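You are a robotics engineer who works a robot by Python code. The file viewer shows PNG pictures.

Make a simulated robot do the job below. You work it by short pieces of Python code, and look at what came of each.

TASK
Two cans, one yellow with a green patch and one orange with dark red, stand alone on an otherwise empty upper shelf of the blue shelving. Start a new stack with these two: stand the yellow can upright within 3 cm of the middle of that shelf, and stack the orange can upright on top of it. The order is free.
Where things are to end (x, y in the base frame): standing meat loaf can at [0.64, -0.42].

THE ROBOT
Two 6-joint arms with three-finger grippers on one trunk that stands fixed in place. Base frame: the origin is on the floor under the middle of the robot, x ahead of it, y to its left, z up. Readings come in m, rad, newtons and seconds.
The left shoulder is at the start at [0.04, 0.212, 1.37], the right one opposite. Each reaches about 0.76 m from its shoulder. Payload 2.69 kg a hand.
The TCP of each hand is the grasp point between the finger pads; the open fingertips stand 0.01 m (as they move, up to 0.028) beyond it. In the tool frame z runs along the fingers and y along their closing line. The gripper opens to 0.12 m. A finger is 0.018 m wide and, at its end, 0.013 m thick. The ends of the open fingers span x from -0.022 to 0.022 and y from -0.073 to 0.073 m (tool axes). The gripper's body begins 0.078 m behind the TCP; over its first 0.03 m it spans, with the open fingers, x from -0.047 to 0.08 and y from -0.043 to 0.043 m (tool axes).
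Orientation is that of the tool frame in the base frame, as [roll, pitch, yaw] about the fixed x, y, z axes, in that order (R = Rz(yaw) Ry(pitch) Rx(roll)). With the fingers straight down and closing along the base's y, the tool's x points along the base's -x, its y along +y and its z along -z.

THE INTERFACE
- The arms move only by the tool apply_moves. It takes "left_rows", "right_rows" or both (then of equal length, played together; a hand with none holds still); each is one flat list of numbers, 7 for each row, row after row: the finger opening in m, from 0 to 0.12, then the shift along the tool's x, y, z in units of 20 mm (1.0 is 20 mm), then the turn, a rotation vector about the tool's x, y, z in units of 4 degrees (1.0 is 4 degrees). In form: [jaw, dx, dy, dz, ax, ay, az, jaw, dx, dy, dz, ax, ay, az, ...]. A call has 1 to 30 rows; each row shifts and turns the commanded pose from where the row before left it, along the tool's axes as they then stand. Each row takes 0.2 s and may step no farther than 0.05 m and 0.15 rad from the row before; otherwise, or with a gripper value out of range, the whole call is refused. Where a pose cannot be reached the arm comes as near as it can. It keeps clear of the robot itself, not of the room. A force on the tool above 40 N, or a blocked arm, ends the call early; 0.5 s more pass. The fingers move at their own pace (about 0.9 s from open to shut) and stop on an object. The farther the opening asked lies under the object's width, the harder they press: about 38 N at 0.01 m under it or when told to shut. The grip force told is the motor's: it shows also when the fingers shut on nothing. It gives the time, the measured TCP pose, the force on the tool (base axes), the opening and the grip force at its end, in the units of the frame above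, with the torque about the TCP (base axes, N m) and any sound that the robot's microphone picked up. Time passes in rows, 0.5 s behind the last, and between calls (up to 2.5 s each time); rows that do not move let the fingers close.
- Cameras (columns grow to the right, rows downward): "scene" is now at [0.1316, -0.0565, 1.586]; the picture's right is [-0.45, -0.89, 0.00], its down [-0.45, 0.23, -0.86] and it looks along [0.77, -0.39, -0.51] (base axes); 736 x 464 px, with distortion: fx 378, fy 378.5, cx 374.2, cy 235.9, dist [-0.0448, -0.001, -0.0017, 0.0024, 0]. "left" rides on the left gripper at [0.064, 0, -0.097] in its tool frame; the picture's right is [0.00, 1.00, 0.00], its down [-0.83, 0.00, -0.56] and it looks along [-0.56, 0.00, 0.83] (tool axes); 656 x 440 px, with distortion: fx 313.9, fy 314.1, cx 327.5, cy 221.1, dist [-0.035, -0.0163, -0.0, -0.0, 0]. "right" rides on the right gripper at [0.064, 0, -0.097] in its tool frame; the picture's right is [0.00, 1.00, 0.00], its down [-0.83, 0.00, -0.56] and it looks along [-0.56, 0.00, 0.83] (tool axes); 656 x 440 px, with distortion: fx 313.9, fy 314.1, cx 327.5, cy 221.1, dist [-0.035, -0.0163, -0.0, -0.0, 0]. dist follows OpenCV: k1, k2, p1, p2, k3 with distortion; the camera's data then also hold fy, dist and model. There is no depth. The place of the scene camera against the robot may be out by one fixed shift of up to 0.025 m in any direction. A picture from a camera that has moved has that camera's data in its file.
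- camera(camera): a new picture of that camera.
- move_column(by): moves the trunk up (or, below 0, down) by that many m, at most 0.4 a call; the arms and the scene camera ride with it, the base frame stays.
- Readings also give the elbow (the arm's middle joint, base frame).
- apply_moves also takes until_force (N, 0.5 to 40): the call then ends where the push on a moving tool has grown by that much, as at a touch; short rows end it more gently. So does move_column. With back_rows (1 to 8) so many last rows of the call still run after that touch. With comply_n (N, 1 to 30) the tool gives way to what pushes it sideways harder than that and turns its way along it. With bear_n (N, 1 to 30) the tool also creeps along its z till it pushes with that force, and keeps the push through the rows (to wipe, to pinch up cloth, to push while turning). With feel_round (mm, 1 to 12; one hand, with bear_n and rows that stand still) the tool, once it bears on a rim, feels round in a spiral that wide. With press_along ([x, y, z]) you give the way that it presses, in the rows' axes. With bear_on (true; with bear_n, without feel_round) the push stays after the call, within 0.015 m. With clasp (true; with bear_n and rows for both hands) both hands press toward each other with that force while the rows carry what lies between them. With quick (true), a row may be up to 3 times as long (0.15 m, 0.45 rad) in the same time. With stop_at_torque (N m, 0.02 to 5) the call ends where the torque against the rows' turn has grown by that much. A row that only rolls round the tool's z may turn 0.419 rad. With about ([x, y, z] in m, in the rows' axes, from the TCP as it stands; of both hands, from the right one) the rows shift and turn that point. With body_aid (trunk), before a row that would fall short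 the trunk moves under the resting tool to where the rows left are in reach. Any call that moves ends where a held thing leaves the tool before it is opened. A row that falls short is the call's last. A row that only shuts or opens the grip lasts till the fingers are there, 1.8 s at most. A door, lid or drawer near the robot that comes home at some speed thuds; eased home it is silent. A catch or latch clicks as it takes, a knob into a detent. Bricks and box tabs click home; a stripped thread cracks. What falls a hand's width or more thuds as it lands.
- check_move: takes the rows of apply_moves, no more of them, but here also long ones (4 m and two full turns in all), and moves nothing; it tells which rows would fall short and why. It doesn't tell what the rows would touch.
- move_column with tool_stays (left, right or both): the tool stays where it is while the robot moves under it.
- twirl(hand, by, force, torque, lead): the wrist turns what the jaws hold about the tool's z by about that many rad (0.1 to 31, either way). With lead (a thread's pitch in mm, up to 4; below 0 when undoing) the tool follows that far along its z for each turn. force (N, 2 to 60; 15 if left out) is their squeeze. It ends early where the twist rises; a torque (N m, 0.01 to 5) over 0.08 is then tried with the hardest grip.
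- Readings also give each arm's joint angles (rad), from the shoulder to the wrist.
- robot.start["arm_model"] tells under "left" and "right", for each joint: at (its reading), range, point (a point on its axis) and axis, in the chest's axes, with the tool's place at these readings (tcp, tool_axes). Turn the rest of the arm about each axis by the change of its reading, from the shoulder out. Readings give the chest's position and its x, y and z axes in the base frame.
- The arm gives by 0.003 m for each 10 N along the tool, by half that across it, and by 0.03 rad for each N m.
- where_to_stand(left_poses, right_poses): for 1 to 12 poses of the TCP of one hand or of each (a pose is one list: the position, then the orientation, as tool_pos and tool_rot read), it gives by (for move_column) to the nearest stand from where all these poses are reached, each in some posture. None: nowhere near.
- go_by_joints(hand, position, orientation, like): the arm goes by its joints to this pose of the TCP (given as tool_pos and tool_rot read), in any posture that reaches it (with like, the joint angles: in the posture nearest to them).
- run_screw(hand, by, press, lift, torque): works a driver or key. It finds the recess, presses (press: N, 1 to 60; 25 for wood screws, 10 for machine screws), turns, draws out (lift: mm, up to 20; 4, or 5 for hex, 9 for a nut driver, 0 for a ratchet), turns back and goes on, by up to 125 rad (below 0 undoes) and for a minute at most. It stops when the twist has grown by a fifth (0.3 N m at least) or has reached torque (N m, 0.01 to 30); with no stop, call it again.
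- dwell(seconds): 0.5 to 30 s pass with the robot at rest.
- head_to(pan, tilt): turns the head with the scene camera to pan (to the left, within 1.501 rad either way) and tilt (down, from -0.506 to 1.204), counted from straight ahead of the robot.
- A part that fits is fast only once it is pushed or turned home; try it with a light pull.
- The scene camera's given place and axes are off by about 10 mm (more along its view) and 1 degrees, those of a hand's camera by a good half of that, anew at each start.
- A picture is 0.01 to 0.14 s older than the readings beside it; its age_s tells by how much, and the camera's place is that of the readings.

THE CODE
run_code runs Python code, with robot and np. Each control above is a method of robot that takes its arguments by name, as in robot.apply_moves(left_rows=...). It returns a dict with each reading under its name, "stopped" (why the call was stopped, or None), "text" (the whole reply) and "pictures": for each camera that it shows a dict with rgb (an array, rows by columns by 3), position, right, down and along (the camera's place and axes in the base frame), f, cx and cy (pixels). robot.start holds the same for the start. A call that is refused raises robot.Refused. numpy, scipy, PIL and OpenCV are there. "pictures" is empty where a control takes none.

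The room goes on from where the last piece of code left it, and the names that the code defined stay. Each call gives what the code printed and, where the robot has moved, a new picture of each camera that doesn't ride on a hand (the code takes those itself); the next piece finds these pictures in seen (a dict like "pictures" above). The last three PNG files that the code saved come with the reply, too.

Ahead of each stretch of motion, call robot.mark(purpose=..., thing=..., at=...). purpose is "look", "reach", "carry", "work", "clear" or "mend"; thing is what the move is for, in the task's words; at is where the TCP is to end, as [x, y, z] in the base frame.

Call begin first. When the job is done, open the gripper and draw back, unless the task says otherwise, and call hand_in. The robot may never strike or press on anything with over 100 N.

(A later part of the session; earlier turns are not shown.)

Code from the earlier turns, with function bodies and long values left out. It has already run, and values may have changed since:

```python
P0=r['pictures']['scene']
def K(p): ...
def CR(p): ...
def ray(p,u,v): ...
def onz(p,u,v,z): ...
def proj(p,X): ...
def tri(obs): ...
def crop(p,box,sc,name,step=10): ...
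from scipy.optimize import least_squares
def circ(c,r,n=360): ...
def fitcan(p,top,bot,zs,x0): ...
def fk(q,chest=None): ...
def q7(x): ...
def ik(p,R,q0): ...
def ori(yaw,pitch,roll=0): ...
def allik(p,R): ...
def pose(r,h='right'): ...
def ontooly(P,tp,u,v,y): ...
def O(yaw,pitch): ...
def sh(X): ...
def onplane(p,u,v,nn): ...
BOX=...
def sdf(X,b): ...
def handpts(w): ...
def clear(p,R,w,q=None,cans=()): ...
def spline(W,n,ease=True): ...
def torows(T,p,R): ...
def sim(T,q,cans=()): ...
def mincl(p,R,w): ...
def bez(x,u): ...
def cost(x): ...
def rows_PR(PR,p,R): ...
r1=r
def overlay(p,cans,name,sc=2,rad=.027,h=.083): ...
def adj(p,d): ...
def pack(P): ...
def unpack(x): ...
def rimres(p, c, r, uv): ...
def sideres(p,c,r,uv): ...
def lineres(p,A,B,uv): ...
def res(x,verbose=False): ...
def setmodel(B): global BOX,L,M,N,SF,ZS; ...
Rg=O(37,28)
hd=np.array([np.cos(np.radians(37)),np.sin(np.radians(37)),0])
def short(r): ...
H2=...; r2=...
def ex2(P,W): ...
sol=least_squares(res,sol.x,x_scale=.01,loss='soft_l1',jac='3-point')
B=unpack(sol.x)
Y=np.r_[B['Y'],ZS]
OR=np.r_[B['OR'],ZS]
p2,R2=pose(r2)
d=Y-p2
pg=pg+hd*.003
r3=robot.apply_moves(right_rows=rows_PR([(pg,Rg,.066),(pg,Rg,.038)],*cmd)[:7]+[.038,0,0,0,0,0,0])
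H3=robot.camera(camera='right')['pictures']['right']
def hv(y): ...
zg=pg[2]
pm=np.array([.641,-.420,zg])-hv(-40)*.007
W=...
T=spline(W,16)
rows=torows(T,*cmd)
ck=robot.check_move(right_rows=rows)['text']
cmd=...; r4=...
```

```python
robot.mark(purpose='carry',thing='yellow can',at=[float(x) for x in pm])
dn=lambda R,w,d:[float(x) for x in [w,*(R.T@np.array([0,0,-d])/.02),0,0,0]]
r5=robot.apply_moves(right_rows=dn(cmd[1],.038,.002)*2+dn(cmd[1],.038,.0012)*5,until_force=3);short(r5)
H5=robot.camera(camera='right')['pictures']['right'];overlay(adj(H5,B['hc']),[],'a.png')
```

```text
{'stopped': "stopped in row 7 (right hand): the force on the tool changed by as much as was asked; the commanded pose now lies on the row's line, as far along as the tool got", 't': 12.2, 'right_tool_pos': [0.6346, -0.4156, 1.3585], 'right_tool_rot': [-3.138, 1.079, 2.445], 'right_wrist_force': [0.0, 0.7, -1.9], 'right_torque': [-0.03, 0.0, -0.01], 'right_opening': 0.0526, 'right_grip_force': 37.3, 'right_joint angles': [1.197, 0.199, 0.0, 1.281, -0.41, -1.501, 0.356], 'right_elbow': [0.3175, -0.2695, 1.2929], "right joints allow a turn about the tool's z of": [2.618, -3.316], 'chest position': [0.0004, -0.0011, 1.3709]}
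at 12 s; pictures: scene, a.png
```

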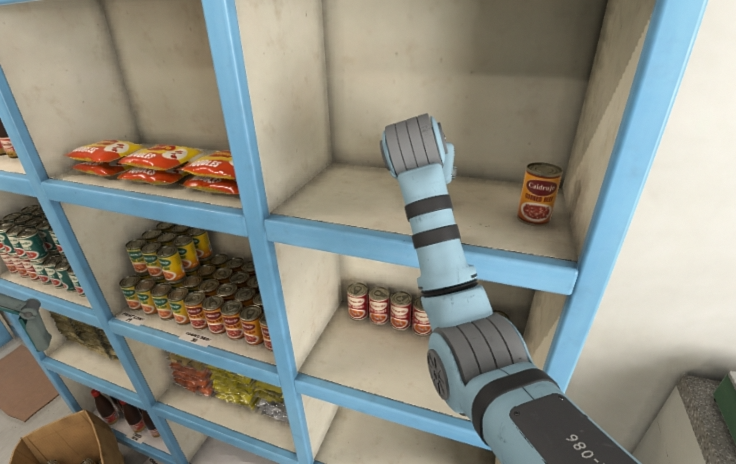

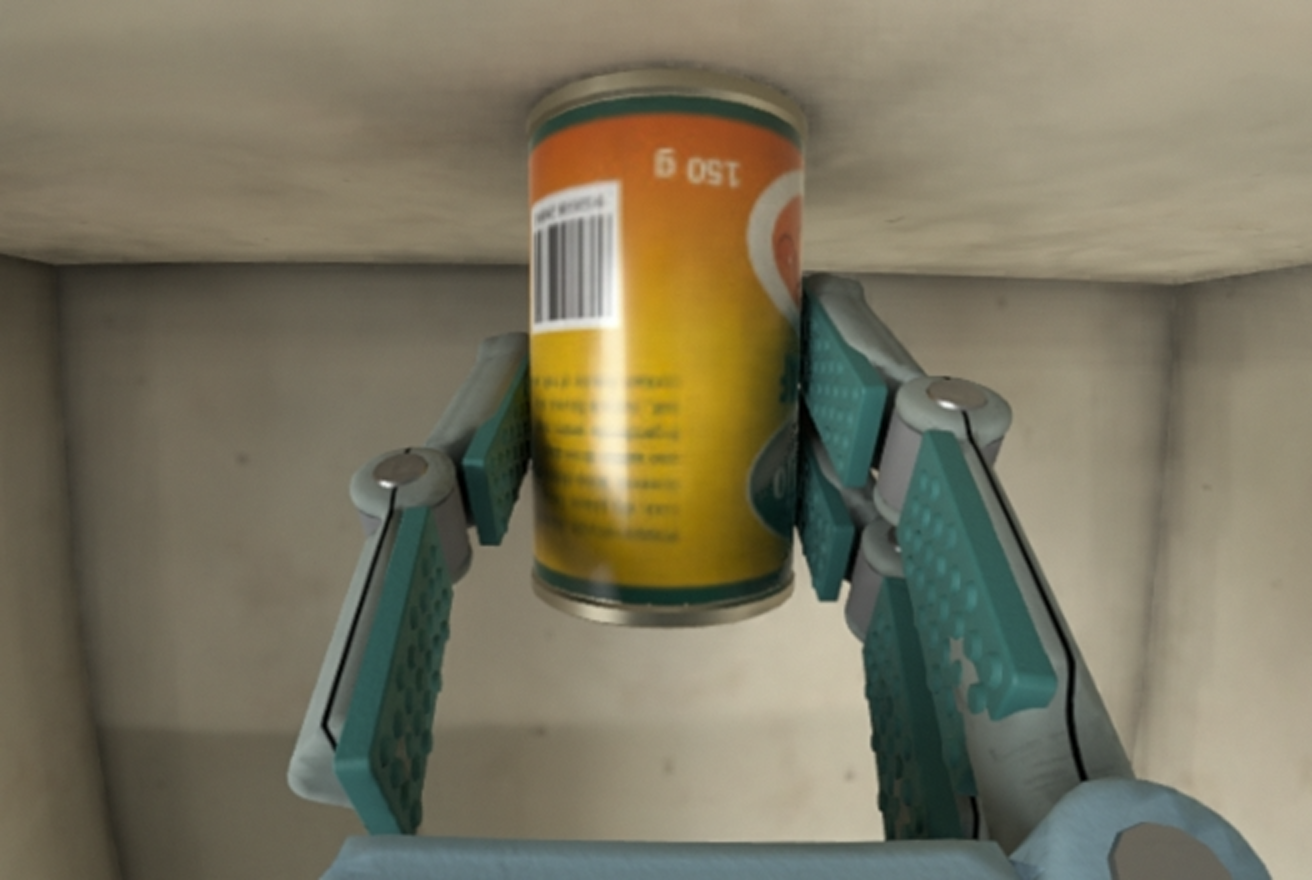

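```python
p5,R5=pose(r5);cmd=(np.array([cmd[0][0],cmd[0][1],p5[2]]),cmd[1]);YM=np.r_[(p5+hv(-40)*.007)[:2],ZS];print(YM)
pc=cmd[0];po=np.r_[OR[:2],zg]-hv(-95)*.007
W=[[*pc,-40,28,.078],[*(pc-hv(-40)*.045+[0,0,.008]),-42,28,.078],[.555,-.385,zg+.018,-64,28,.078],[*(po-hv(-95)*.08+[0,0,.014]),-92,28,.074]]
T=spline(W,13);q=sim(T,r5['right_joint angles'],[YM,OR]);sim(np.array([[*po,-95,28,.072]]),q,[YM,OR]);rows=torows(T,*cmd);ck=robot.check_move(right_rows=rows)['text'];print(ck)
```

```text
[ 0.64   -0.4201  1.3012]
[  0.622  -0.402   1.362 -40.372  28.      0.078] [ 1.17  0.17  1.37 -0.44 -1.56  0.35] 0.0 {'shelf': 0.026, 'can0': 0.01}
[  0.607  -0.389   1.365 -41.4    28.      0.078] [ 1.15  0.14  1.46 -0.49 -1.63  0.33] 0.0 {'shelf': 0.03, 'can0': 0.015}
[  0.594  -0.386   1.368 -43.327  28.      0.078] [ 1.14  0.12  1.51 -0.54 -1.68  0.33] 0.0 {'shelf': 0.036, 'can0': 0.014}
[  0.582  -0.386   1.371 -47.405  28.      0.078] [ 1.14  0.09  1.53 -0.63 -1.71  0.34] 0.0 {'shelf': 0.039, 'can0': 0.011}
[  0.571  -0.385   1.374 -53.29   28.      0.078] [ 1.16  0.05  1.5  -0.75 -1.74  0.39] 0.0 {'shelf': 0.042, 'can0': 0.011}
[  0.562  -0.385   1.376 -59.874  28.      0.078] [ 1.18  0.01  1.44 -0.88 -1.76  0.45] 0.0 {'shelf': 0.044, 'can0': 0.011}
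[  0.552  -0.385   1.376 -65.786  28.      0.078] [ 1.2  -0.01  1.39 -0.98 -1.78  0.51] 0.0 {'shelf': 0.044, 'can0': 0.012}
[  0.543  -0.391   1.376 -71.277  28.      0.078] [ 1.22 -0.02  1.33 -1.05 -1.81  0.57] 0.0 {'shelf': 0.044, 'can0': 0.014}
[  0.534  -0.403   1.376 -76.53   28.      0.077] [ 1.24  0.    1.27 -1.09 -1.83  0.63] 0.0 {'shelf': 0.042, 'can0': 0.021}
[  0.527  -0.417   1.375 -81.388  28.      0.076] [ 1.26  0.03  1.2  -1.12 -1.85  0.69] 0.0 {'shelf': 0.04, 'can0': 0.032}
[  0.521  -0.432   1.374 -85.691  28.      0.075] [ 1.29  0.06  1.13 -1.13 -1.86  0.75] 0.0 {'shelf': 0.039, 'can0': 0.039}
[  0.517  -0.446   1.373 -89.281  28.      0.075] [ 1.31  0.09  1.06 -1.14 -1.87  0.81] 0.0 {'shelf': 0.038, 'can0': 0.04, 'can1': 0.048}
[  0.514  -0.457   1.372 -92.     28.      0.074] [ 1.34  0.11  1.   -1.14 -1.87  0.86] 0.0 {'shelf': 0.037, 'can0': 0.042, 'can1': 0.041}
[  0.507  -0.537   1.358 -95.     28.      0.072] [ 1.37  0.28  0.84 -1.02 -1.75  0.94] 0.0 {'shelf': 0.023, 'rwall': 0.009, 'can1': 0.009}
every row is in reach
at 12 s; pictures: scene
```

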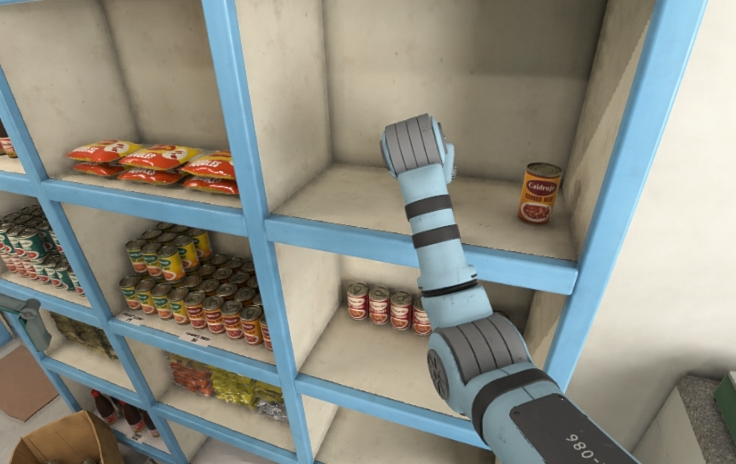

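```python
W=[[*pc,-40,28,.08],[*(pc-hv(-40)*.045+[0,0,.008]),-41,28,.08],[.556,-.374,zg+.018,-60,28,.078],[*(po-hv(-95)*.08+[0,0,.014]),-92,28,.074]]
T=spline(W,13);q=sim(T,r5['right_joint angles'],[YM,OR]);rows=torows(T,*cmd);ck=robot.check_move(right_rows=rows)['text'];print(ck)
if 'every row' in ck:
    robot.mark(purpose='clear',thing='yellow can',at=[float(x) for x in pc])
    r=robot.apply_moves(right_rows=[.08,0,0,0,0,0,0]);short(r);r6=r
    H6=robot.camera(camera='right')['pictures']['right']
    if r['right_opening']>.075:
        robot.mark(purpose='reach',thing='orange can',at=[float(x) for x in po])
        r7=robot.apply_moves(right_rows=rows);short(r7);cmd=(T[-1,:3],O(-92,28))
        H7=robot.camera(camera='right')['pictures']['right'];overlay(adj(H7,B['hc']),[OR],'a.png',rad=B['r'][0],h=B['h'][0])
        S7=robot.camera(camera='scene')['pictures']['scene'];overlay(adj(S7,B['sc']),[YM,OR],'b.png',rad=B['r'][0],h=B['h'][0])
```

```text
[  0.622  -0.403   1.362 -40.15   28.      0.08 ] [ 1.17  0.18  1.37 -0.43 -1.56  0.34] 0.0 {'shelf': 0.026, 'can0': 0.011}
[  0.607  -0.39    1.365 -40.694  28.      0.08 ] [ 1.14  0.15  1.47 -0.47 -1.63  0.32] 0.0 {'shelf': 0.03, 'can0': 0.016}
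[  0.593  -0.383   1.368 -42.172  28.      0.08 ] [ 1.13  0.12  1.54 -0.52 -1.69  0.31] 0.0 {'shelf': 0.037, 'can0': 0.019}
[  0.579  -0.379   1.372 -46.566  28.      0.079] [ 1.13  0.08  1.55 -0.63 -1.73  0.33] 0.0 {'shelf': 0.04, 'can0': 0.02}
[  0.567  -0.375   1.375 -53.068  28.      0.079] [ 1.15  0.02  1.53 -0.78 -1.75  0.37] 0.0 {'shelf': 0.043, 'can0': 0.022}
[  0.557  -0.374   1.376 -59.663  28.      0.078] [ 1.17 -0.02  1.48 -0.91 -1.77  0.43] 0.0 {'shelf': 0.044, 'can0': 0.023}
[  0.547  -0.377   1.376 -65.334  28.      0.077] [ 1.19 -0.04  1.43 -1.   -1.8   0.49] 0.0 {'shelf': 0.044, 'can0': 0.022}
[  0.538  -0.385   1.376 -70.92   28.      0.077] [ 1.2  -0.03  1.37 -1.07 -1.82  0.55] 0.0 {'shelf': 0.044, 'can0': 0.021}
[  0.53   -0.398   1.375 -76.263  28.      0.076] [ 1.23 -0.01  1.31 -1.11 -1.84  0.61] 0.0 {'shelf': 0.043, 'can0': 0.026}
[  0.524  -0.413   1.375 -81.205  28.      0.075] [ 1.25  0.02  1.24 -1.13 -1.86  0.68] 0.0 {'shelf': 0.04, 'can0': 0.036}
[  0.519  -0.429   1.374 -85.582  28.      0.075] [ 1.28  0.05  1.16 -1.14 -1.87  0.74] 0.0 {'shelf': 0.039, 'can0': 0.042}
[  0.516  -0.445   1.373 -89.234  28.      0.074] [ 1.31  0.09  1.07 -1.14 -1.87  0.8 ] 0.0 {'shelf': 0.038, 'can0': 0.041}
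[  0.514  -0.457   1.372 -92.     28.      0.074] [ 1.34  0.11  1.   -1.14 -1.87  0.86] 0.0 {'shelf': 0.037, 'can0': 0.042, 'can1': 0.041}
every row is in reach
{'stopped': None, 't': 13.3, 'right_tool_pos': [0.6344, -0.4138, 1.3575], 'right_tool_rot': [-3.136, 1.079, 2.445], 'right_wrist_force': [0.1, -0.2, -0.5], 'right_mean force': [0.26, -0.01, -0.16], 'right_torque': [0.01, 0.0, -0.01], 'right_opening': 0.0804, 'right_grip_force': 0.0, 'right_joint angles': [1.197, 0.199, 0.0, 1.279, -0.41, -1.499, 0.358], 'right_elbow': [0.3175, -0.2695, 1.2929], "right joints allow a turn about the tool's z of": [2.618, -3.316], 'chest position': [-0.0001, -0.0008, 1.371]}
{'stopped': None, 't': 16.3, 'right_tool_pos': [0.5112, -0.457, 1.3714], 'right_tool_rot': [-3.134, 1.086, 1.544], 'right_wrist_force': [-0.2, -0.4, 0.3], 'right_torque': [0.01, -0.02, 0.03], 'right_opening': 0.0741, 'right_grip_force': 0.0, 'right_joint angles': [1.326, 0.113, 0.0, 1.023, -1.145, -1.873, 0.836], 'right_elbow': [0.3286, -0.2441, 1.3269], "right joints allow a turn about the tool's z of": [2.094, -3.84], 'chest position': [0.0001, -0.0011, 1.371]}
at 16 s; pictures: scene, a.png, b.png
```

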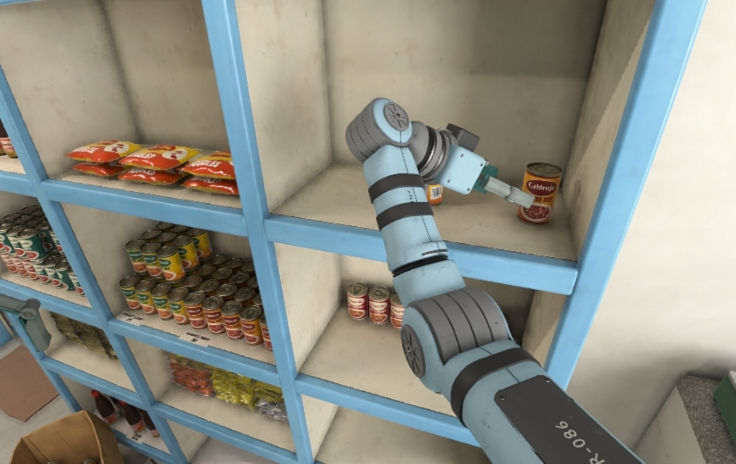

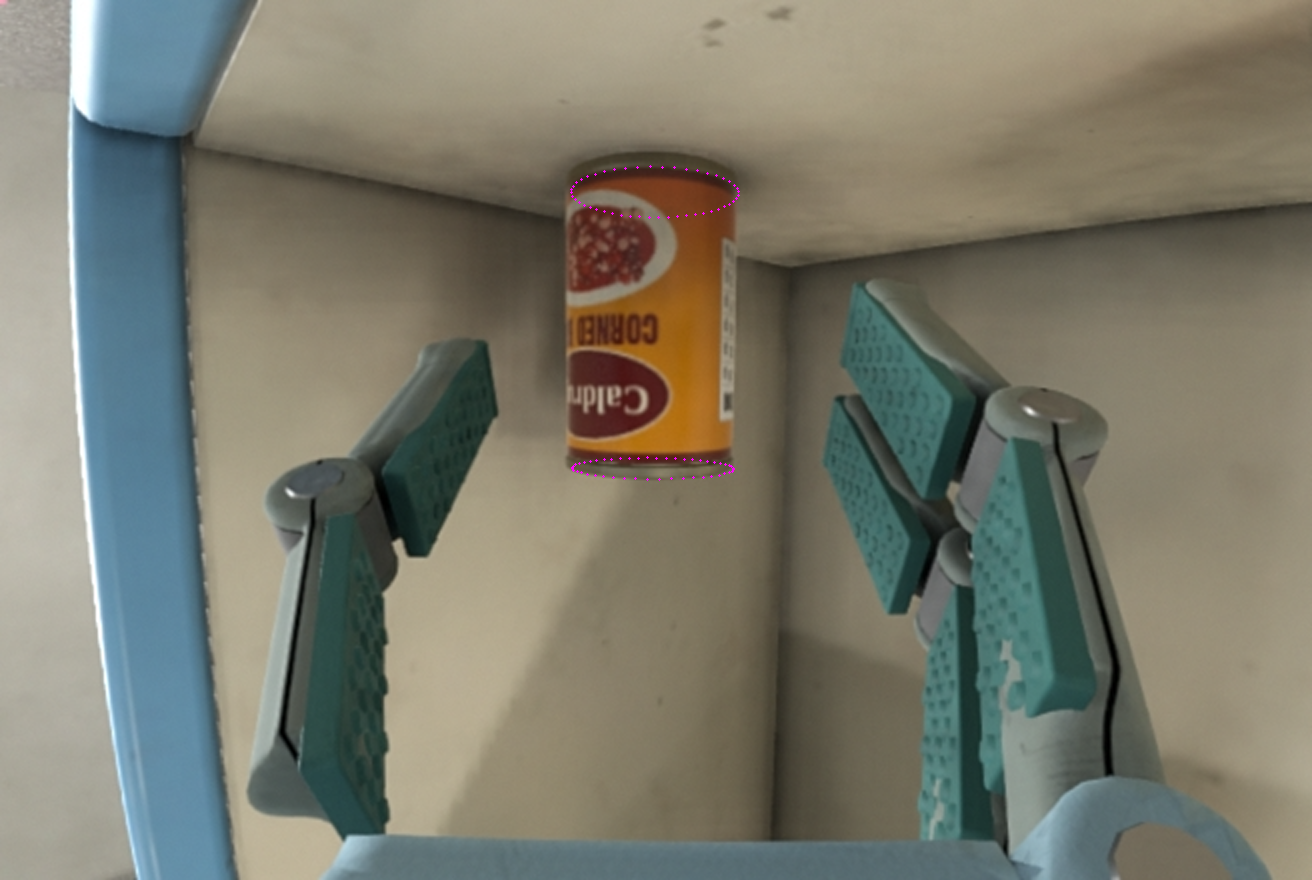

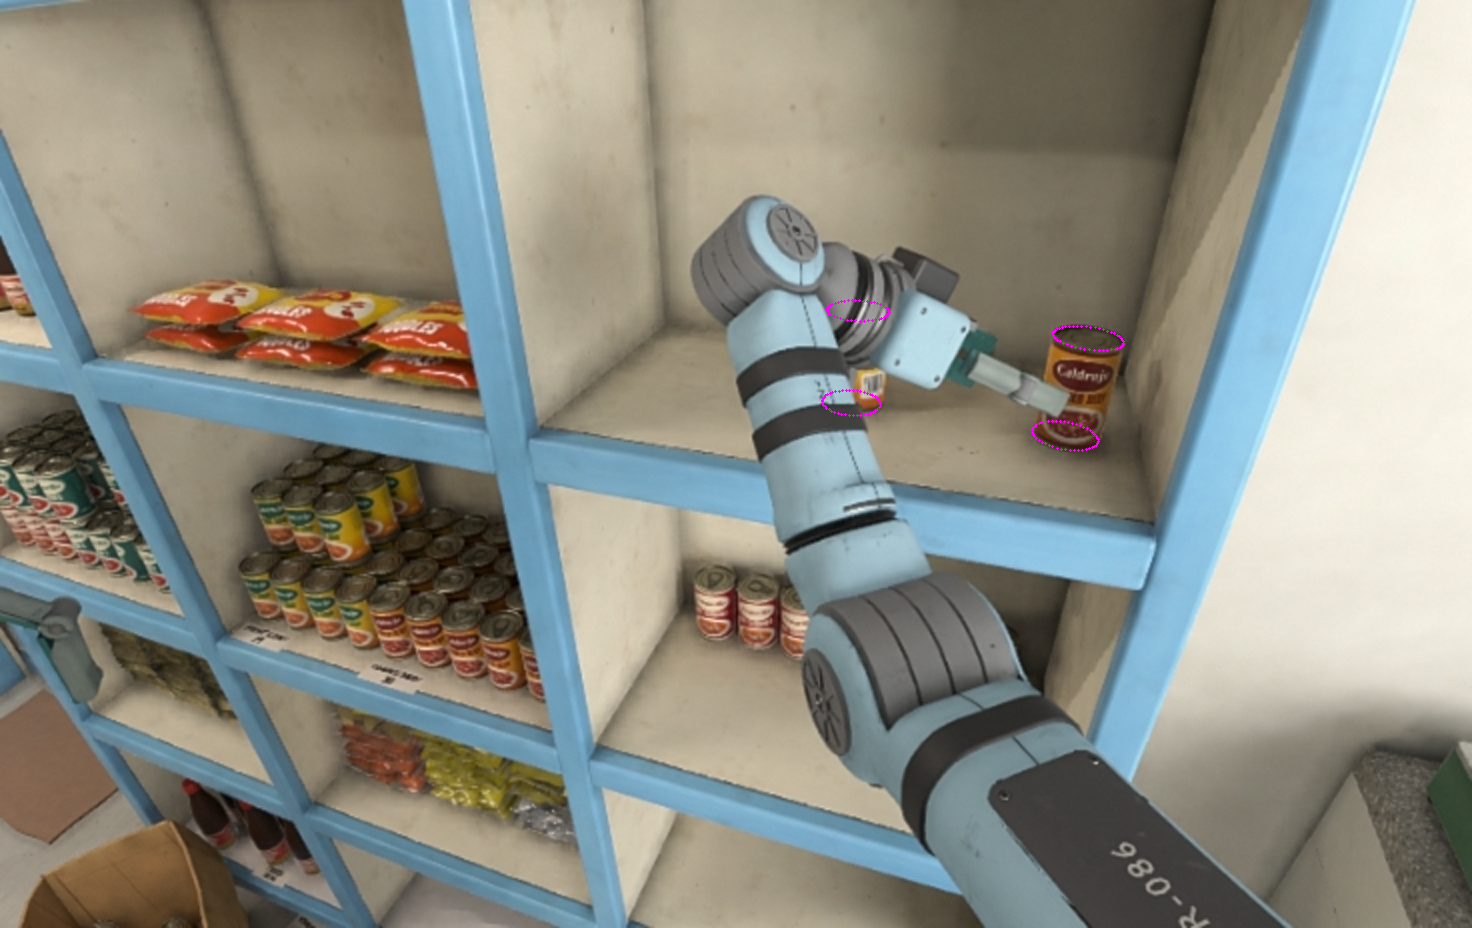

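```python
x_old=B
PAR={k:np.array(v) for k,v in B.items()};PAR.update(e7=np.zeros(6),e5=np.zeros(6))
def ex7(P,W):
    H=adj(H7,P['hc']+P['e7']);G=adj(H5,P['hc']+P['e5']);zs,r,h,hw,nf,nb,nw=[P[k][0] for k in('zs','r','h','hw','nf','nb','nw')];Ob=np.r_[P['OR'],zs]
    return {'o7':np.r_[rimres(H,Ob+[0,0,h],r,[(325,239.3)]),rimres(H,Ob,r,[(326,75.5)]),sideres(H,Ob,r-.0005,[(282.7,100),(283.2,220),(367.7,100),(366,220)])]*1.5,
            'h7':np.r_[proj(H,W(nb,-hw,zs))[0]-(396,133.3),(proj(H,W(nw,-hw,zs))[0]-(96,72))/2,lineres(H,W(nb,-hw,zs),W(nb,hw,zs),[(650,102)]),lineres(H,W(nb,-hw,zs),W(nf,-hw,zs),[(275,107.5)])],
            'h5':np.r_[proj(G,W(nb,-hw,zs))[0]-(28,132.5),proj(G,W(nb,hw,zs))[0]-(588,142)]/1.5,
            'pr2':np.r_[(r-.0268)/.0003,P['e7'][:3]/.001,P['e7'][3:]/.003,P['e5'][:3]/.001,P['e5'][3:]/.003]}
EXTRA=[ex2,ex7]
sol=least_squares(res,pack(PAR),x_scale=.01,loss='soft_l1',jac='3-point');B=unpack(sol.x);res(sol.x,True)
for k in B: print(k,B[k])
setmodel(B);OR=np.r_[B['OR'],ZS];print(sh(OR),sh(YM))
crop(H7,(265,60,390,250),5,'a.png');overlay(adj(H6,B['hc']),[np.r_[YM[:2],ZS]],'b.png',rad=B['r'][0],h=B['h'][0])
for r_ in (r1,r2,r3,r4,r5,r6,r7): print(pose(r_)[0],fk(r_['right_joint angles'])[0])
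print(cmd[0])
```

```text
prior [ 0.3 -0.9 -0.4 -0.7 -0.5  0.4  0.   0.1  0.   1.6 -2.4 -0.3  1.2  0.6
  0.6 -0.7  0.9  0.5  0.8]
sc [ 2.6 -1.4 -0.7 -1.  -1.1  0.   0.1 -0.3  0.6 -1.6  0.8 -1.   0.9  0.
 -0.2  1.1]
ha [ 0.1  0.2  1.3  0.7 -0.5  0.9  0.9 -0.8]
hb [-0.5  0.6  0.4  0.7  0.  -1.3  0.5 -0.3 -1.7 -2.2]
ys [-0.6  0.3 -1.   1.9 -0.3 -2.  -0.1 -0.6 -0.3]
yh [-2.1 -0.  -2.1 -2.6 -0.   2.2  1.7 -0.4]
os [-0.5 -0.5 -0.4  2.5 -1.  -1.5 -0.7 -1.8]
fing [-1.3 -0.2 -1.3 -0.5  0.4 -0.7  0.4 -0.9  0.3 -0.3  0.4 -0.8  1.3  0.6
  2.   1.1 -1.5  0.7 -0.   0.6 -0.4  0.1 -0.4  1. ]
arm [ 1.1  0.6  1.   0.1 -0.2  1.1]
y2 [ 0.3  0.4 -0.6  0.   2.1 -0.6]
h2 [ 0.7 -1.7  0.2 -2. ]
o7 [-0.4  0.3  0.3 -0.1 -0.5  0.4]
h7 [-0.2  0.8 -0.5  0.3  0.7  0.5]
h5 [0.1 0.  0.5 0.6]
pr2 [-1.6 -0.3  0.7  0.6 -1.  -0.2 -0.3  0.4  0.4 -0.1 -0.3  0.5  0.3]
sc [ 0.0037 -0.0122 -0.0047 -0.0082 -0.006   0.005 ]
hc [ 0.      0.0003  0.0002  0.0112 -0.017  -0.0019]
m [ 0.6447 -0.4178]
ang [-0.7845]
hw [0.2397]
nf [-0.1464]
nw [-0.1244]
nb [0.1356]
zs [1.3004]
zl [0.8869]
Y [ 0.7087 -0.2023]
OR [ 0.5049 -0.5395]
r [0.0263]
h [0.0868]
tip [0.0227 0.0117]
pw [0.0085]
wo [0.0386]
py [0.0008]
e7 [-0.0003  0.0007  0.0006 -0.0029 -0.0007 -0.0009]
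e5 [ 0.0004  0.0004 -0.0001 -0.001   0.0015  0.001 ]
[-0.013  -0.1849  1.3004] [-0.0017 -0.005   1.3012]
[ 0.6125 -0.2528  1.3855] [ 0.6109 -0.2532  1.3872]
[ 0.6995 -0.2083  1.3577] [ 0.6972 -0.2091  1.3601]
[ 0.7019 -0.2067  1.3594] [ 0.7002 -0.2082  1.3604]
[ 0.6346 -0.4161  1.3645] [ 0.6333 -0.4153  1.3664]
[ 0.6346 -0.4156  1.3585] [ 0.6331 -0.4145  1.3596]
[ 0.6344 -0.4138  1.3575] [ 0.6334 -0.4146  1.3593]
[ 0.5112 -0.457   1.3714] [ 0.5107 -0.4575  1.373 ]
[ 0.5136 -0.457   1.3719]
at 16 s; pictures: a.png, b.png
```

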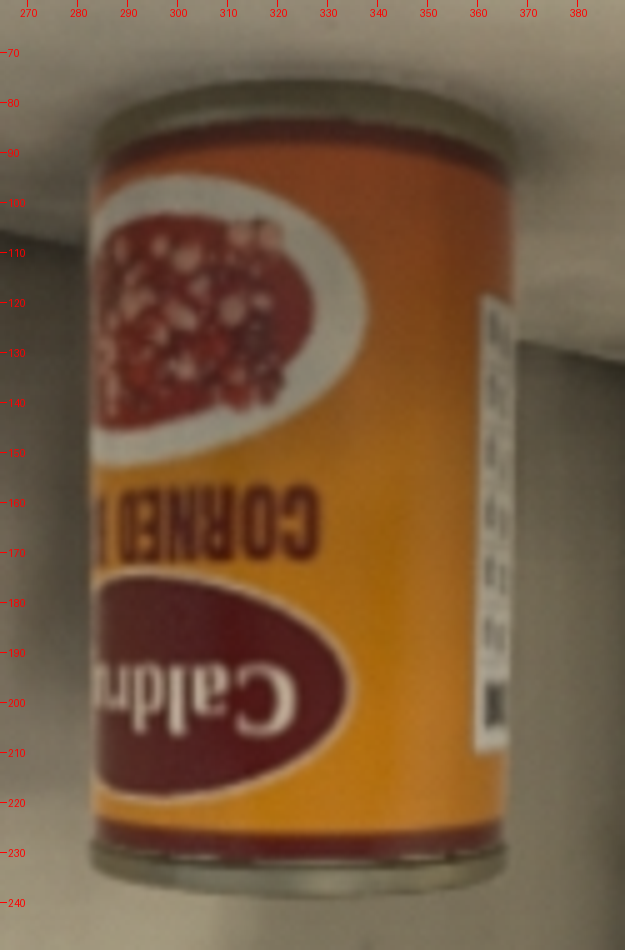

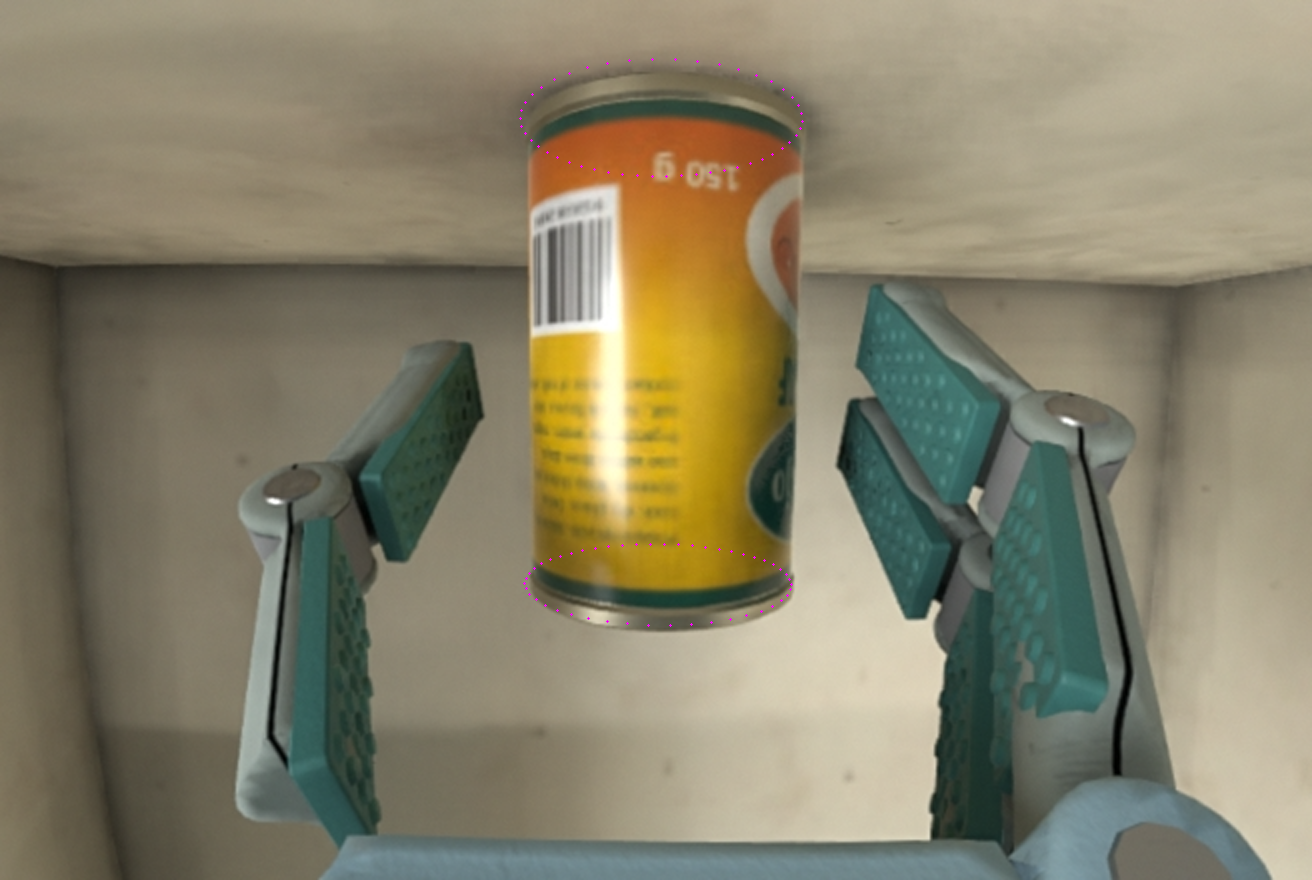

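```python
cmd=(cmd[0]+[-.0012,0,0],cmd[1])
po=np.r_[OR[:2],zg]-hv(-95)*.008+[.0005,0,0]
W=[[*cmd[0],-92,28,.074],[*(po-hv(-95)*.04+[0,0,.006]),-94.5,28,.074],[*po,-95,28,.070]]
T=spline(W,6);T[:,5]=[.074,.074,.074,.070,.070,.070];q=sim(T,r7['right_joint angles'],[YM,OR]);rows=torows(T,*cmd);ck=robot.check_move(right_rows=rows)['text'];print(ck)
if 'every row' in ck:
    robot.mark(purpose='reach',thing='orange can',at=[float(x) for x in po])
    r8=robot.apply_moves(right_rows=rows);short(r8);cmd=(po,O(-95,28))
    H8=robot.camera(camera='right')['pictures']['right'];overlay(adj(H8,B['hc']),[OR],'a.png',rad=B['r'][0],h=B['h'][0])
```

```text
[  0.512  -0.466   1.37  -92.865  28.      0.074] [ 1.34  0.13  0.98 -1.13 -1.86  0.87] 0.0 {'shelf': 0.035, 'can0': 0.045, 'can1': 0.031}
[  0.511  -0.479   1.367 -93.92   28.      0.074] [ 1.34  0.16  0.95 -1.11 -1.85  0.89] 0.0 {'shelf': 0.032, 'rwall': 0.049, 'can1': 0.021}
[  0.509  -0.494   1.364 -94.55   28.      0.074] [ 1.35  0.19  0.92 -1.09 -1.83  0.91] 0.0 {'shelf': 0.029, 'rwall': 0.038, 'can1': 0.013}
[  0.508  -0.509   1.361 -94.826  28.      0.07 ] [ 1.35  0.22  0.89 -1.07 -1.8   0.92] 0.0 {'shelf': 0.026, 'rwall': 0.027, 'can1': 0.008}
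[  0.507  -0.522   1.359 -94.969  28.      0.07 ] [ 1.36  0.25  0.87 -1.04 -1.78  0.93] 0.0 {'shelf': 0.025, 'rwall': 0.017, 'can1': 0.007}
[  0.506  -0.531   1.358 -95.     28.      0.07 ] [ 1.36  0.27  0.86 -1.03 -1.76  0.93] 0.0 {'shelf': 0.024, 'rwall': 0.01, 'can1': 0.008}
every row is in reach
{'stopped': None, 't': 17.9, 'right_tool_pos': [0.5056, -0.5304, 1.3573], 'right_tool_rot': [3.138, 1.084, 1.478], 'right_wrist_force': [0.2, -0.2, -0.5], 'right_torque': [-0.02, 0.06, 0.0], 'right_opening': 0.0696, 'right_grip_force': 0.1, 'right_joint angles': [1.354, 0.271, 0.0, 0.867, -1.031, -1.766, 0.929], 'right_elbow': [0.3229, -0.2905, 1.3354], "right joints allow a turn about the tool's z of": [2.094, -3.84], 'chest position': [-0.0001, -0.0011, 1.371]}
at 18 s; pictures: scene, a.png
```

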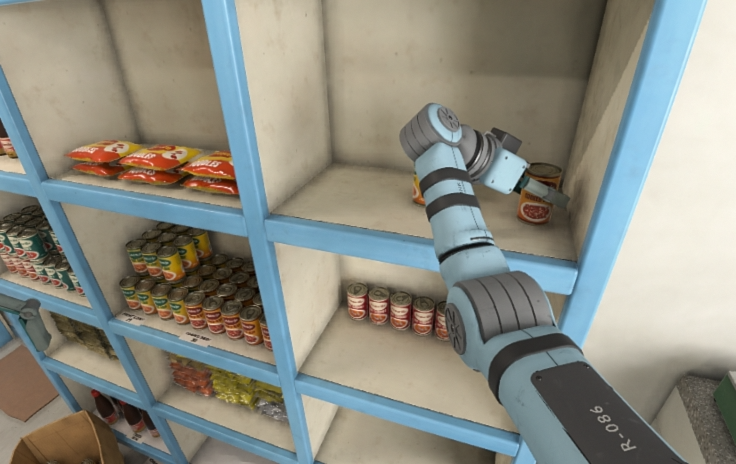

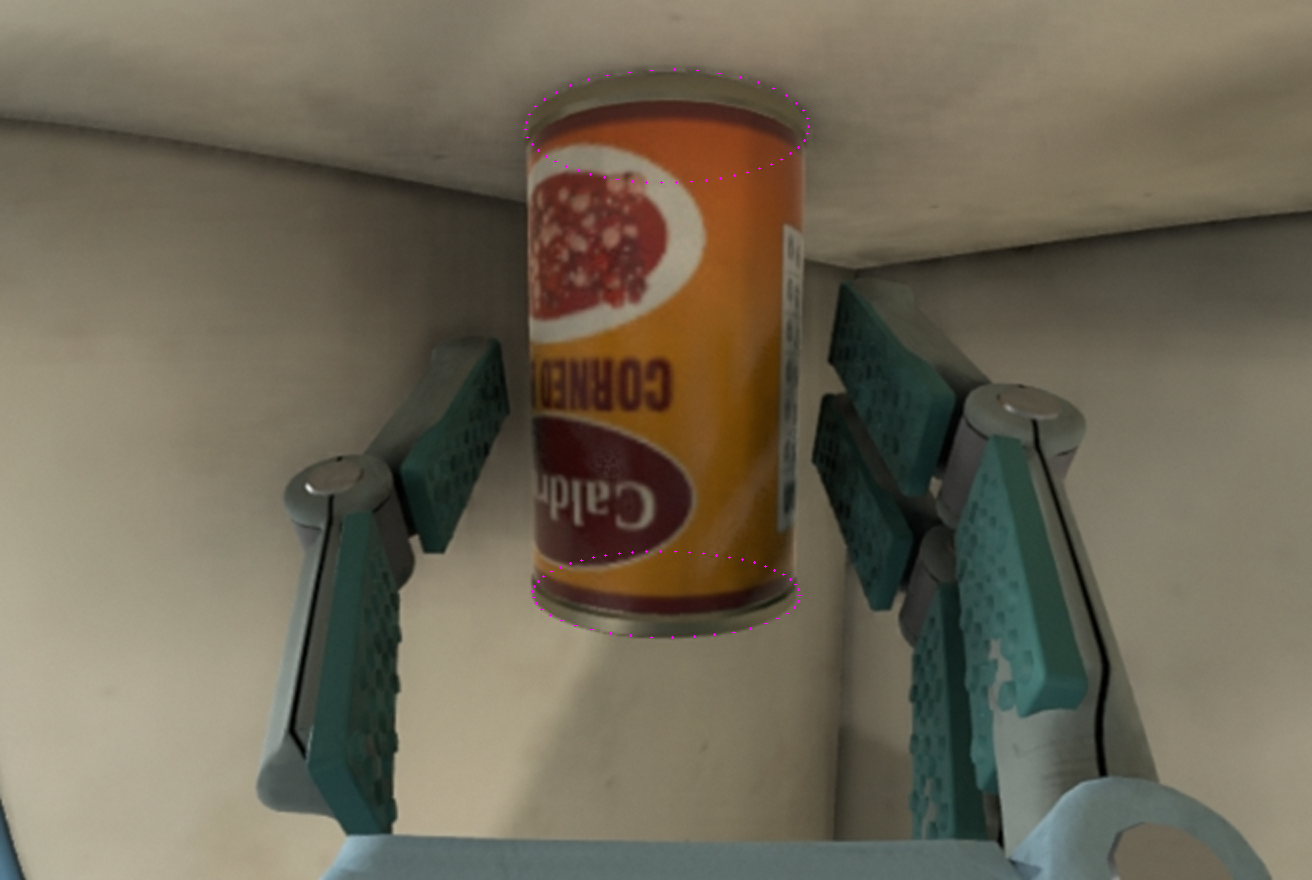

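```python
r9=robot.apply_moves(right_rows=[.038,0,0,0,0,0,0]);short(r9)
H9=robot.camera(camera='right')['pictures']['right'];overlay(adj(H9,B['hc']),[OR],'a.png',rad=B['r'][0],h=B['h'][0])
Sa=adj(P0,B['sc']);print('top of left bay',sh(onplane(Sa,3,3,-.146)),'seen',sh(onplane(Sa,450,0,-.146)))
BOX['top'][0][2]=1.61
ps=np.array([.6346,-.4152,zg+.087])
W=[[*po,-95,28,.038],[*(po+[.014,.022,.026]),-87,28,.038],[.568,-.462,zg+.092,-63,28,.038],[*(ps+[-.014,-.008,.021]),-43,28,.038],[*(ps+[0,0,.011]),-40,28,.038]]
T=spline(W,15);q=sim(T,r9['right_joint angles'],[YM]);rows=torows(T,*cmd);ck=robot.check_move(right_rows=rows)['text'];print(ck)
for w in T: print(np.round([np.linalg.norm((w[:3]+hv(w[3])*.008-YM)[:2])-.054,w[2]-zg-.087],3),end=' ')
```

```text
{'stopped': None, 't': 18.6, 'right_tool_pos': [0.5058, -0.5302, 1.3571], 'right_tool_rot': [3.136, 1.084, 1.478], 'right_wrist_force': [0.1, -0.5, 1.0], 'right_mean force': [0.2, -0.19, 0.3], 'right_torque': [0.02, -0.01, 0.01], 'right_opening': 0.0524, 'right_grip_force': 37.5, 'right_joint angles': [1.353, 0.271, 0.0, 0.873, -1.031, -1.766, 0.929], 'right_elbow': [0.3229, -0.2905, 1.3354], "right joints allow a turn about the tool's z of": [2.094, -3.84], 'chest position': [0.0001, -0.0009, 1.371]}
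top of left bay [-0.146   0.6975  1.6327] seen [-0.146  -0.0401  1.6081]
[  0.51   -0.525   1.365 -92.804  28.      0.038] [ 1.36  0.26  0.9  -1.02 -1.76  0.89] 0.0 {'shelf': 0.031, 'rwall': 0.026}
[  0.515  -0.517   1.375 -89.968  28.      0.038] [ 1.36  0.24  0.95 -1.01 -1.76  0.83] 0.0 {'shelf': 0.04, 'rwall': 0.035}
[  0.521  -0.509   1.385 -86.591  28.      0.038] [ 1.36  0.23  0.99 -1.   -1.76  0.77] 0.0 {'rwall': 0.045}
[  0.528  -0.5     1.397 -82.772  28.      0.038] [ 1.37  0.22  1.03 -0.97 -1.75  0.71] 0.0 {}
[  0.536  -0.491   1.411 -78.609  28.      0.038] [ 1.39  0.2   1.06 -0.94 -1.74  0.65] 0.0 {}
[  0.544  -0.483   1.425 -74.2    28.      0.038] [ 1.41  0.19  1.08 -0.9  -1.73  0.59] 0.0 {'top': 0.045}
[  0.554  -0.475   1.437 -69.643  28.      0.038] [ 1.44  0.19  1.09 -0.85 -1.71  0.53] 0.0 {'top': 0.038}
[  0.563  -0.466   1.447 -65.037  28.      0.038] [ 1.46  0.18  1.1  -0.8  -1.7   0.48] 0.0 {'top': 0.033, 'can0': 0.046}
[  0.574  -0.457   1.453 -60.463  28.      0.038] [ 1.47  0.18  1.11 -0.74 -1.68  0.43] 0.0 {'top': 0.03, 'can0': 0.041}
[  0.584  -0.449   1.458 -55.974  28.      0.038] [ 1.48  0.18  1.12 -0.68 -1.66  0.39] 0.0 {'top': 0.027, 'can0': 0.042}
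[  0.594  -0.441   1.462 -51.738  28.      0.038] [ 1.49  0.18  1.12 -0.62 -1.64  0.36] 0.0 {'top': 0.024, 'can0': 0.045}
[  0.605  -0.434   1.465 -47.913  28.      0.038] [ 1.5   0.18  1.1  -0.56 -1.62  0.33] 0.0 {'top': 0.021, 'can0': 0.048}
[  0.615  -0.427   1.466 -44.623  28.      0.038] [ 1.51  0.18  1.08 -0.51 -1.59  0.31] 0.0 {'top': 0.019, 'can0': 0.049}
[  0.625  -0.421   1.464 -41.964  28.      0.038] [ 1.51  0.18  1.05 -0.48 -1.56  0.3 ] 0.0 {'top': 0.019, 'can0': 0.048}
[  0.635  -0.415   1.456 -40.     28.      0.038] [ 1.5   0.18  1.04 -0.45 -1.53  0.3 ] 0.0 {'top': 0.023, 'can0': 0.039}
every row is in reach
[ 0.119 -0.08 ] [ 0.109 -0.07 ] [ 0.099 -0.06 ] [ 0.088 -0.048] [ 0.076 -0.034] [ 0.063 -0.02 ] [ 0.05  -0.008] [0.036 0.002] [0.022 0.008] [0.009 0.013] [-0.005  0.017] [-0.018  0.02 ] [-0.031  0.021] [-0.043  0.019] [-0.053  0.011]
at 19 s; pictures: scene, a.png
```

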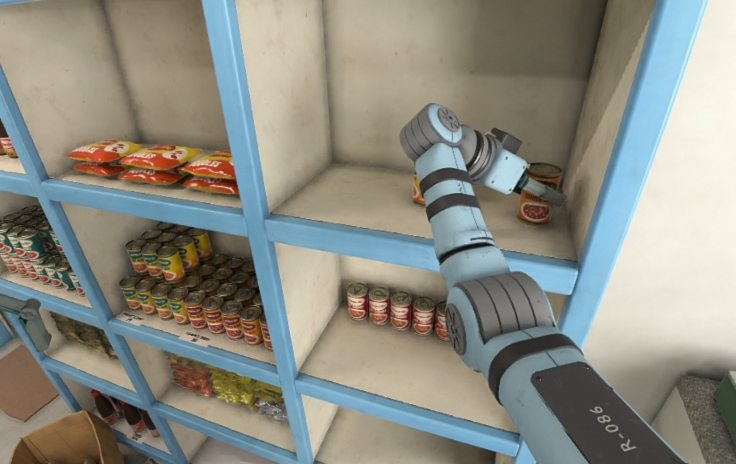

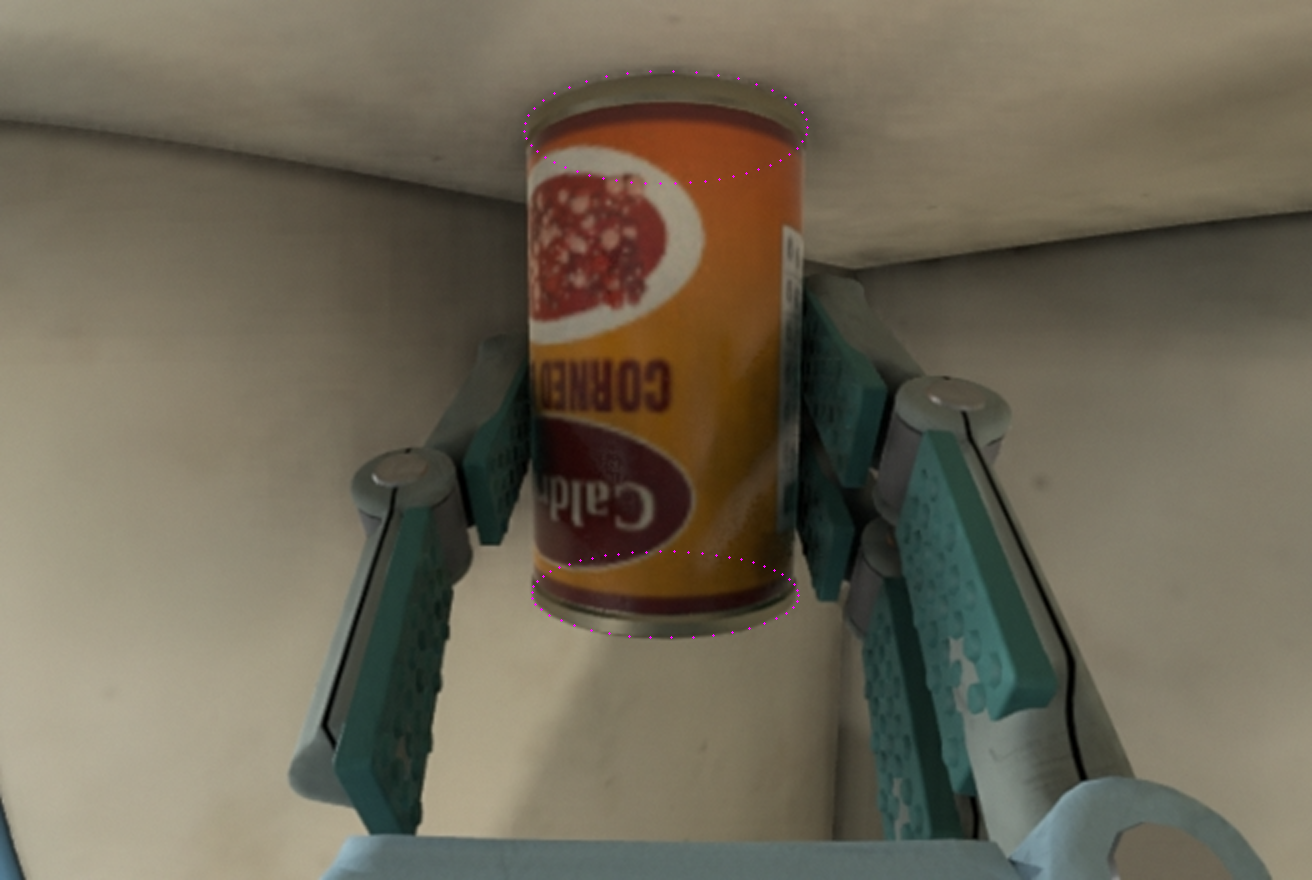

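```python
ps=np.array([.6354,-.4155,zg+.087])
W=[[*po,-95,28,.038],[*(po+[.014,.022,.028]),-87,28,.038],[.568,-.462,zg+.097,-63,28,.038],[*(ps+[-.014,-.008,.021]),-43,28,.038],[*(ps+[0,0,.011]),-40,28,.038]]
T=spline(W,15);rows=torows(T,*cmd)
robot.mark(purpose='carry',thing='orange can',at=[float(x) for x in ps])
r10=robot.apply_moves(right_rows=rows);short(r10);cmd=(T[-1,:3],O(-40,28))
H10=robot.camera(camera='right')['pictures']['right'];overlay(adj(H10,B['hc']),[np.r_[YM[:2],ZS]],'a.png',rad=B['r'][0],h=B['h'][0]);crop(H10,(240,0,430,100),6,'b.png')
```

```text
{'stopped': None, 't': 22.2, 'right_tool_pos': [0.6355, -0.4142, 1.4545], 'right_tool_rot': [-3.136, 1.082, 2.444], 'right_wrist_force': [-0.9, -0.2, -1.9], 'right_torque': [0.04, -0.01, -0.02], 'right_opening': 0.0524, 'right_grip_force': 37.9, 'right_joint angles': [1.503, 0.176, 0.0, 1.031, -0.452, -1.527, 0.297], 'right_elbow': [0.3307, -0.2642, 1.3792], "right joints allow a turn about the tool's z of": [2.618, -3.316], 'chest position': [0.0005, -0.001, 1.371]}
at 22 s; pictures: scene, a.png, b.png
```

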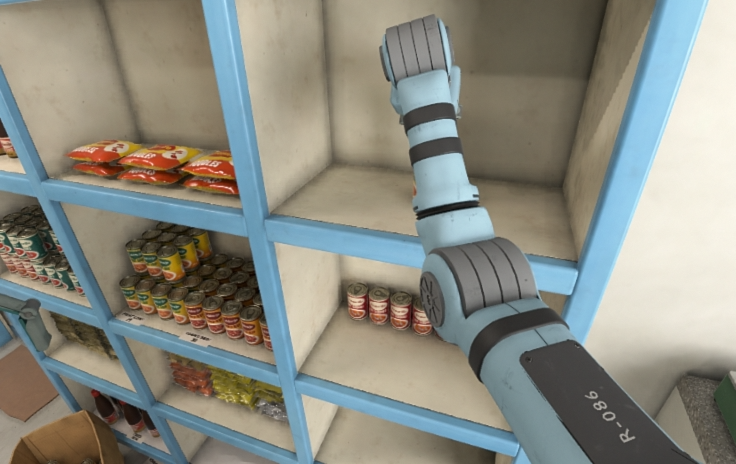

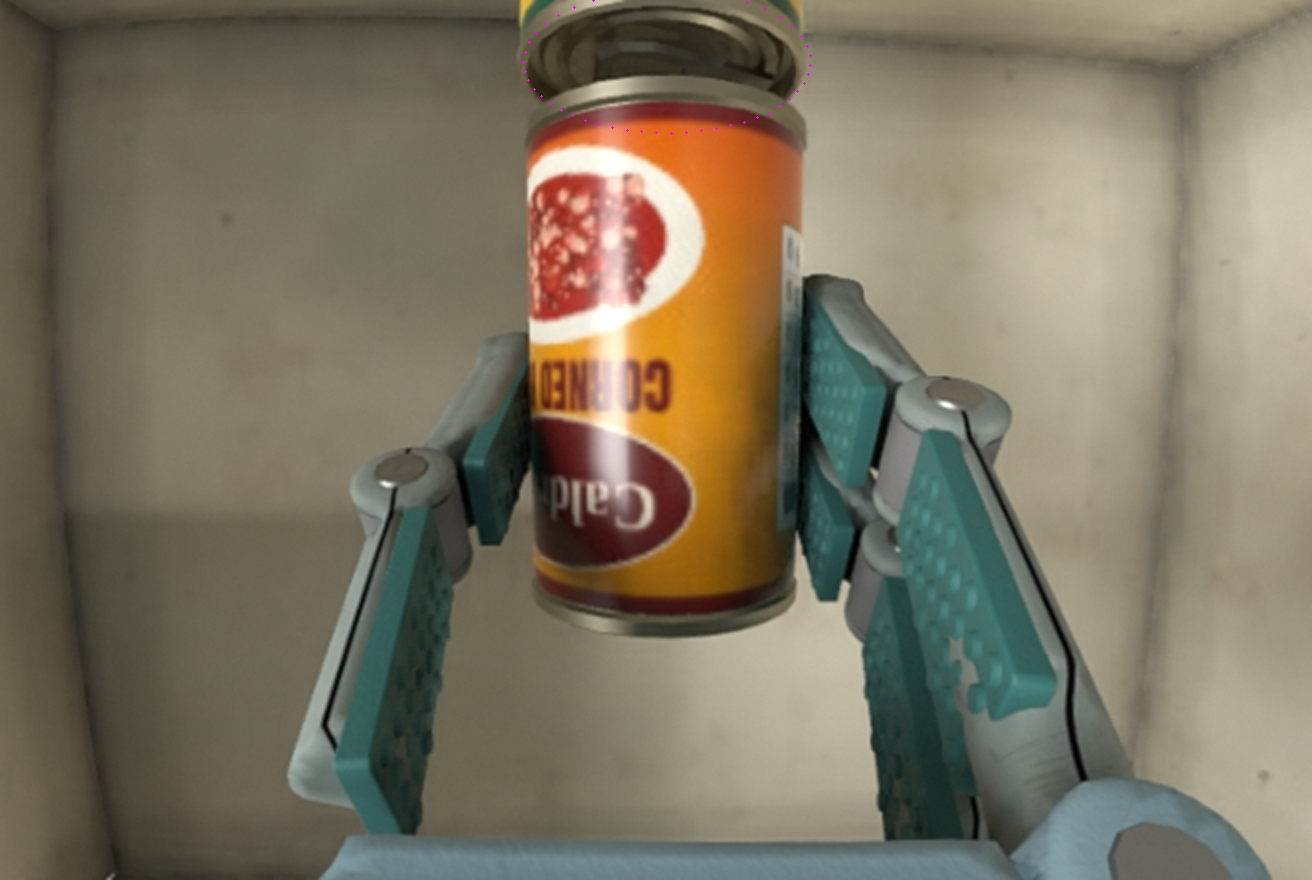

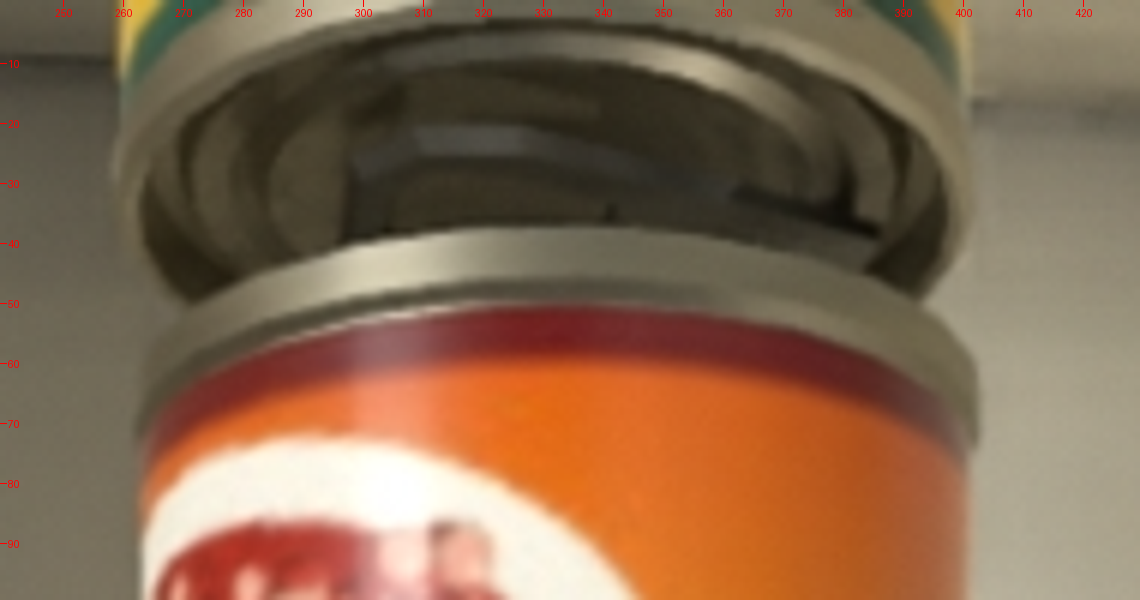

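```python
Ha=adj(H10,B['hc'])
def cen(p,a,b,r=.0266):
    d1=ray(p,*a)[:2];d2=ray(p,*b)[:2];d1/=np.linalg.norm(d1);d2/=np.linalg.norm(d2);m=(d1+d2)/np.linalg.norm(d1+d2)
    return p['position'][:2]+m*r/np.sin(np.arccos(d1@d2)/2)
cy_,co_=cen(Ha,(258.3,28),(401.3,29)),cen(Ha,(262,70),(402.6,70));off=cy_-co_;print(cy_,co_,off)
assert np.linalg.norm(off)<.004
pa=cmd[0]+np.r_[off,-.005]
rows=rows_PR([(pa,cmd[1],.038)],*cmd)+dn(cmd[1],.038,.002)+dn(cmd[1],.038,.0012)*8
robot.mark(purpose='carry',thing='orange can',at=[float(pa[0]),float(pa[1]),1.444])
r11=robot.apply_moves(right_rows=rows,until_force=3);short(r11)
H11=robot.camera(camera='right')['pictures']['right'];overlay(adj(H11,B['hc']),[],'a.png');crop(H11,(240,0,430,100),6,'b.png')
```

```text
[ 0.6405 -0.4222] [ 0.6424 -0.4224] [-0.0018  0.0002]
{'stopped': "stopped in row 7 (right hand): the force on the tool changed by as much as was asked; the commanded pose now lies on the row's line, as far along as the tool got", 't': 24.2, 'right_tool_pos': [0.6343, -0.4148, 1.4451], 'right_tool_rot': [3.14, 1.081, 2.437], 'right_wrist_force': [-0.5, 0.6, -0.7], 'right_torque': [-0.01, -0.03, -0.01], 'right_opening': 0.0524, 'right_grip_force': 38.3, 'right_joint angles': [1.461, 0.18, 0.0, 1.089, -0.447, -1.541, 0.297], 'right_elbow': [0.3287, -0.2638, 1.3655], "right joints allow a turn about the tool's z of": [2.618, -3.316], 'chest position': [0.0005, -0.0011, 1.3709]}
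at 24 s; pictures: scene, a.png, b.png
```

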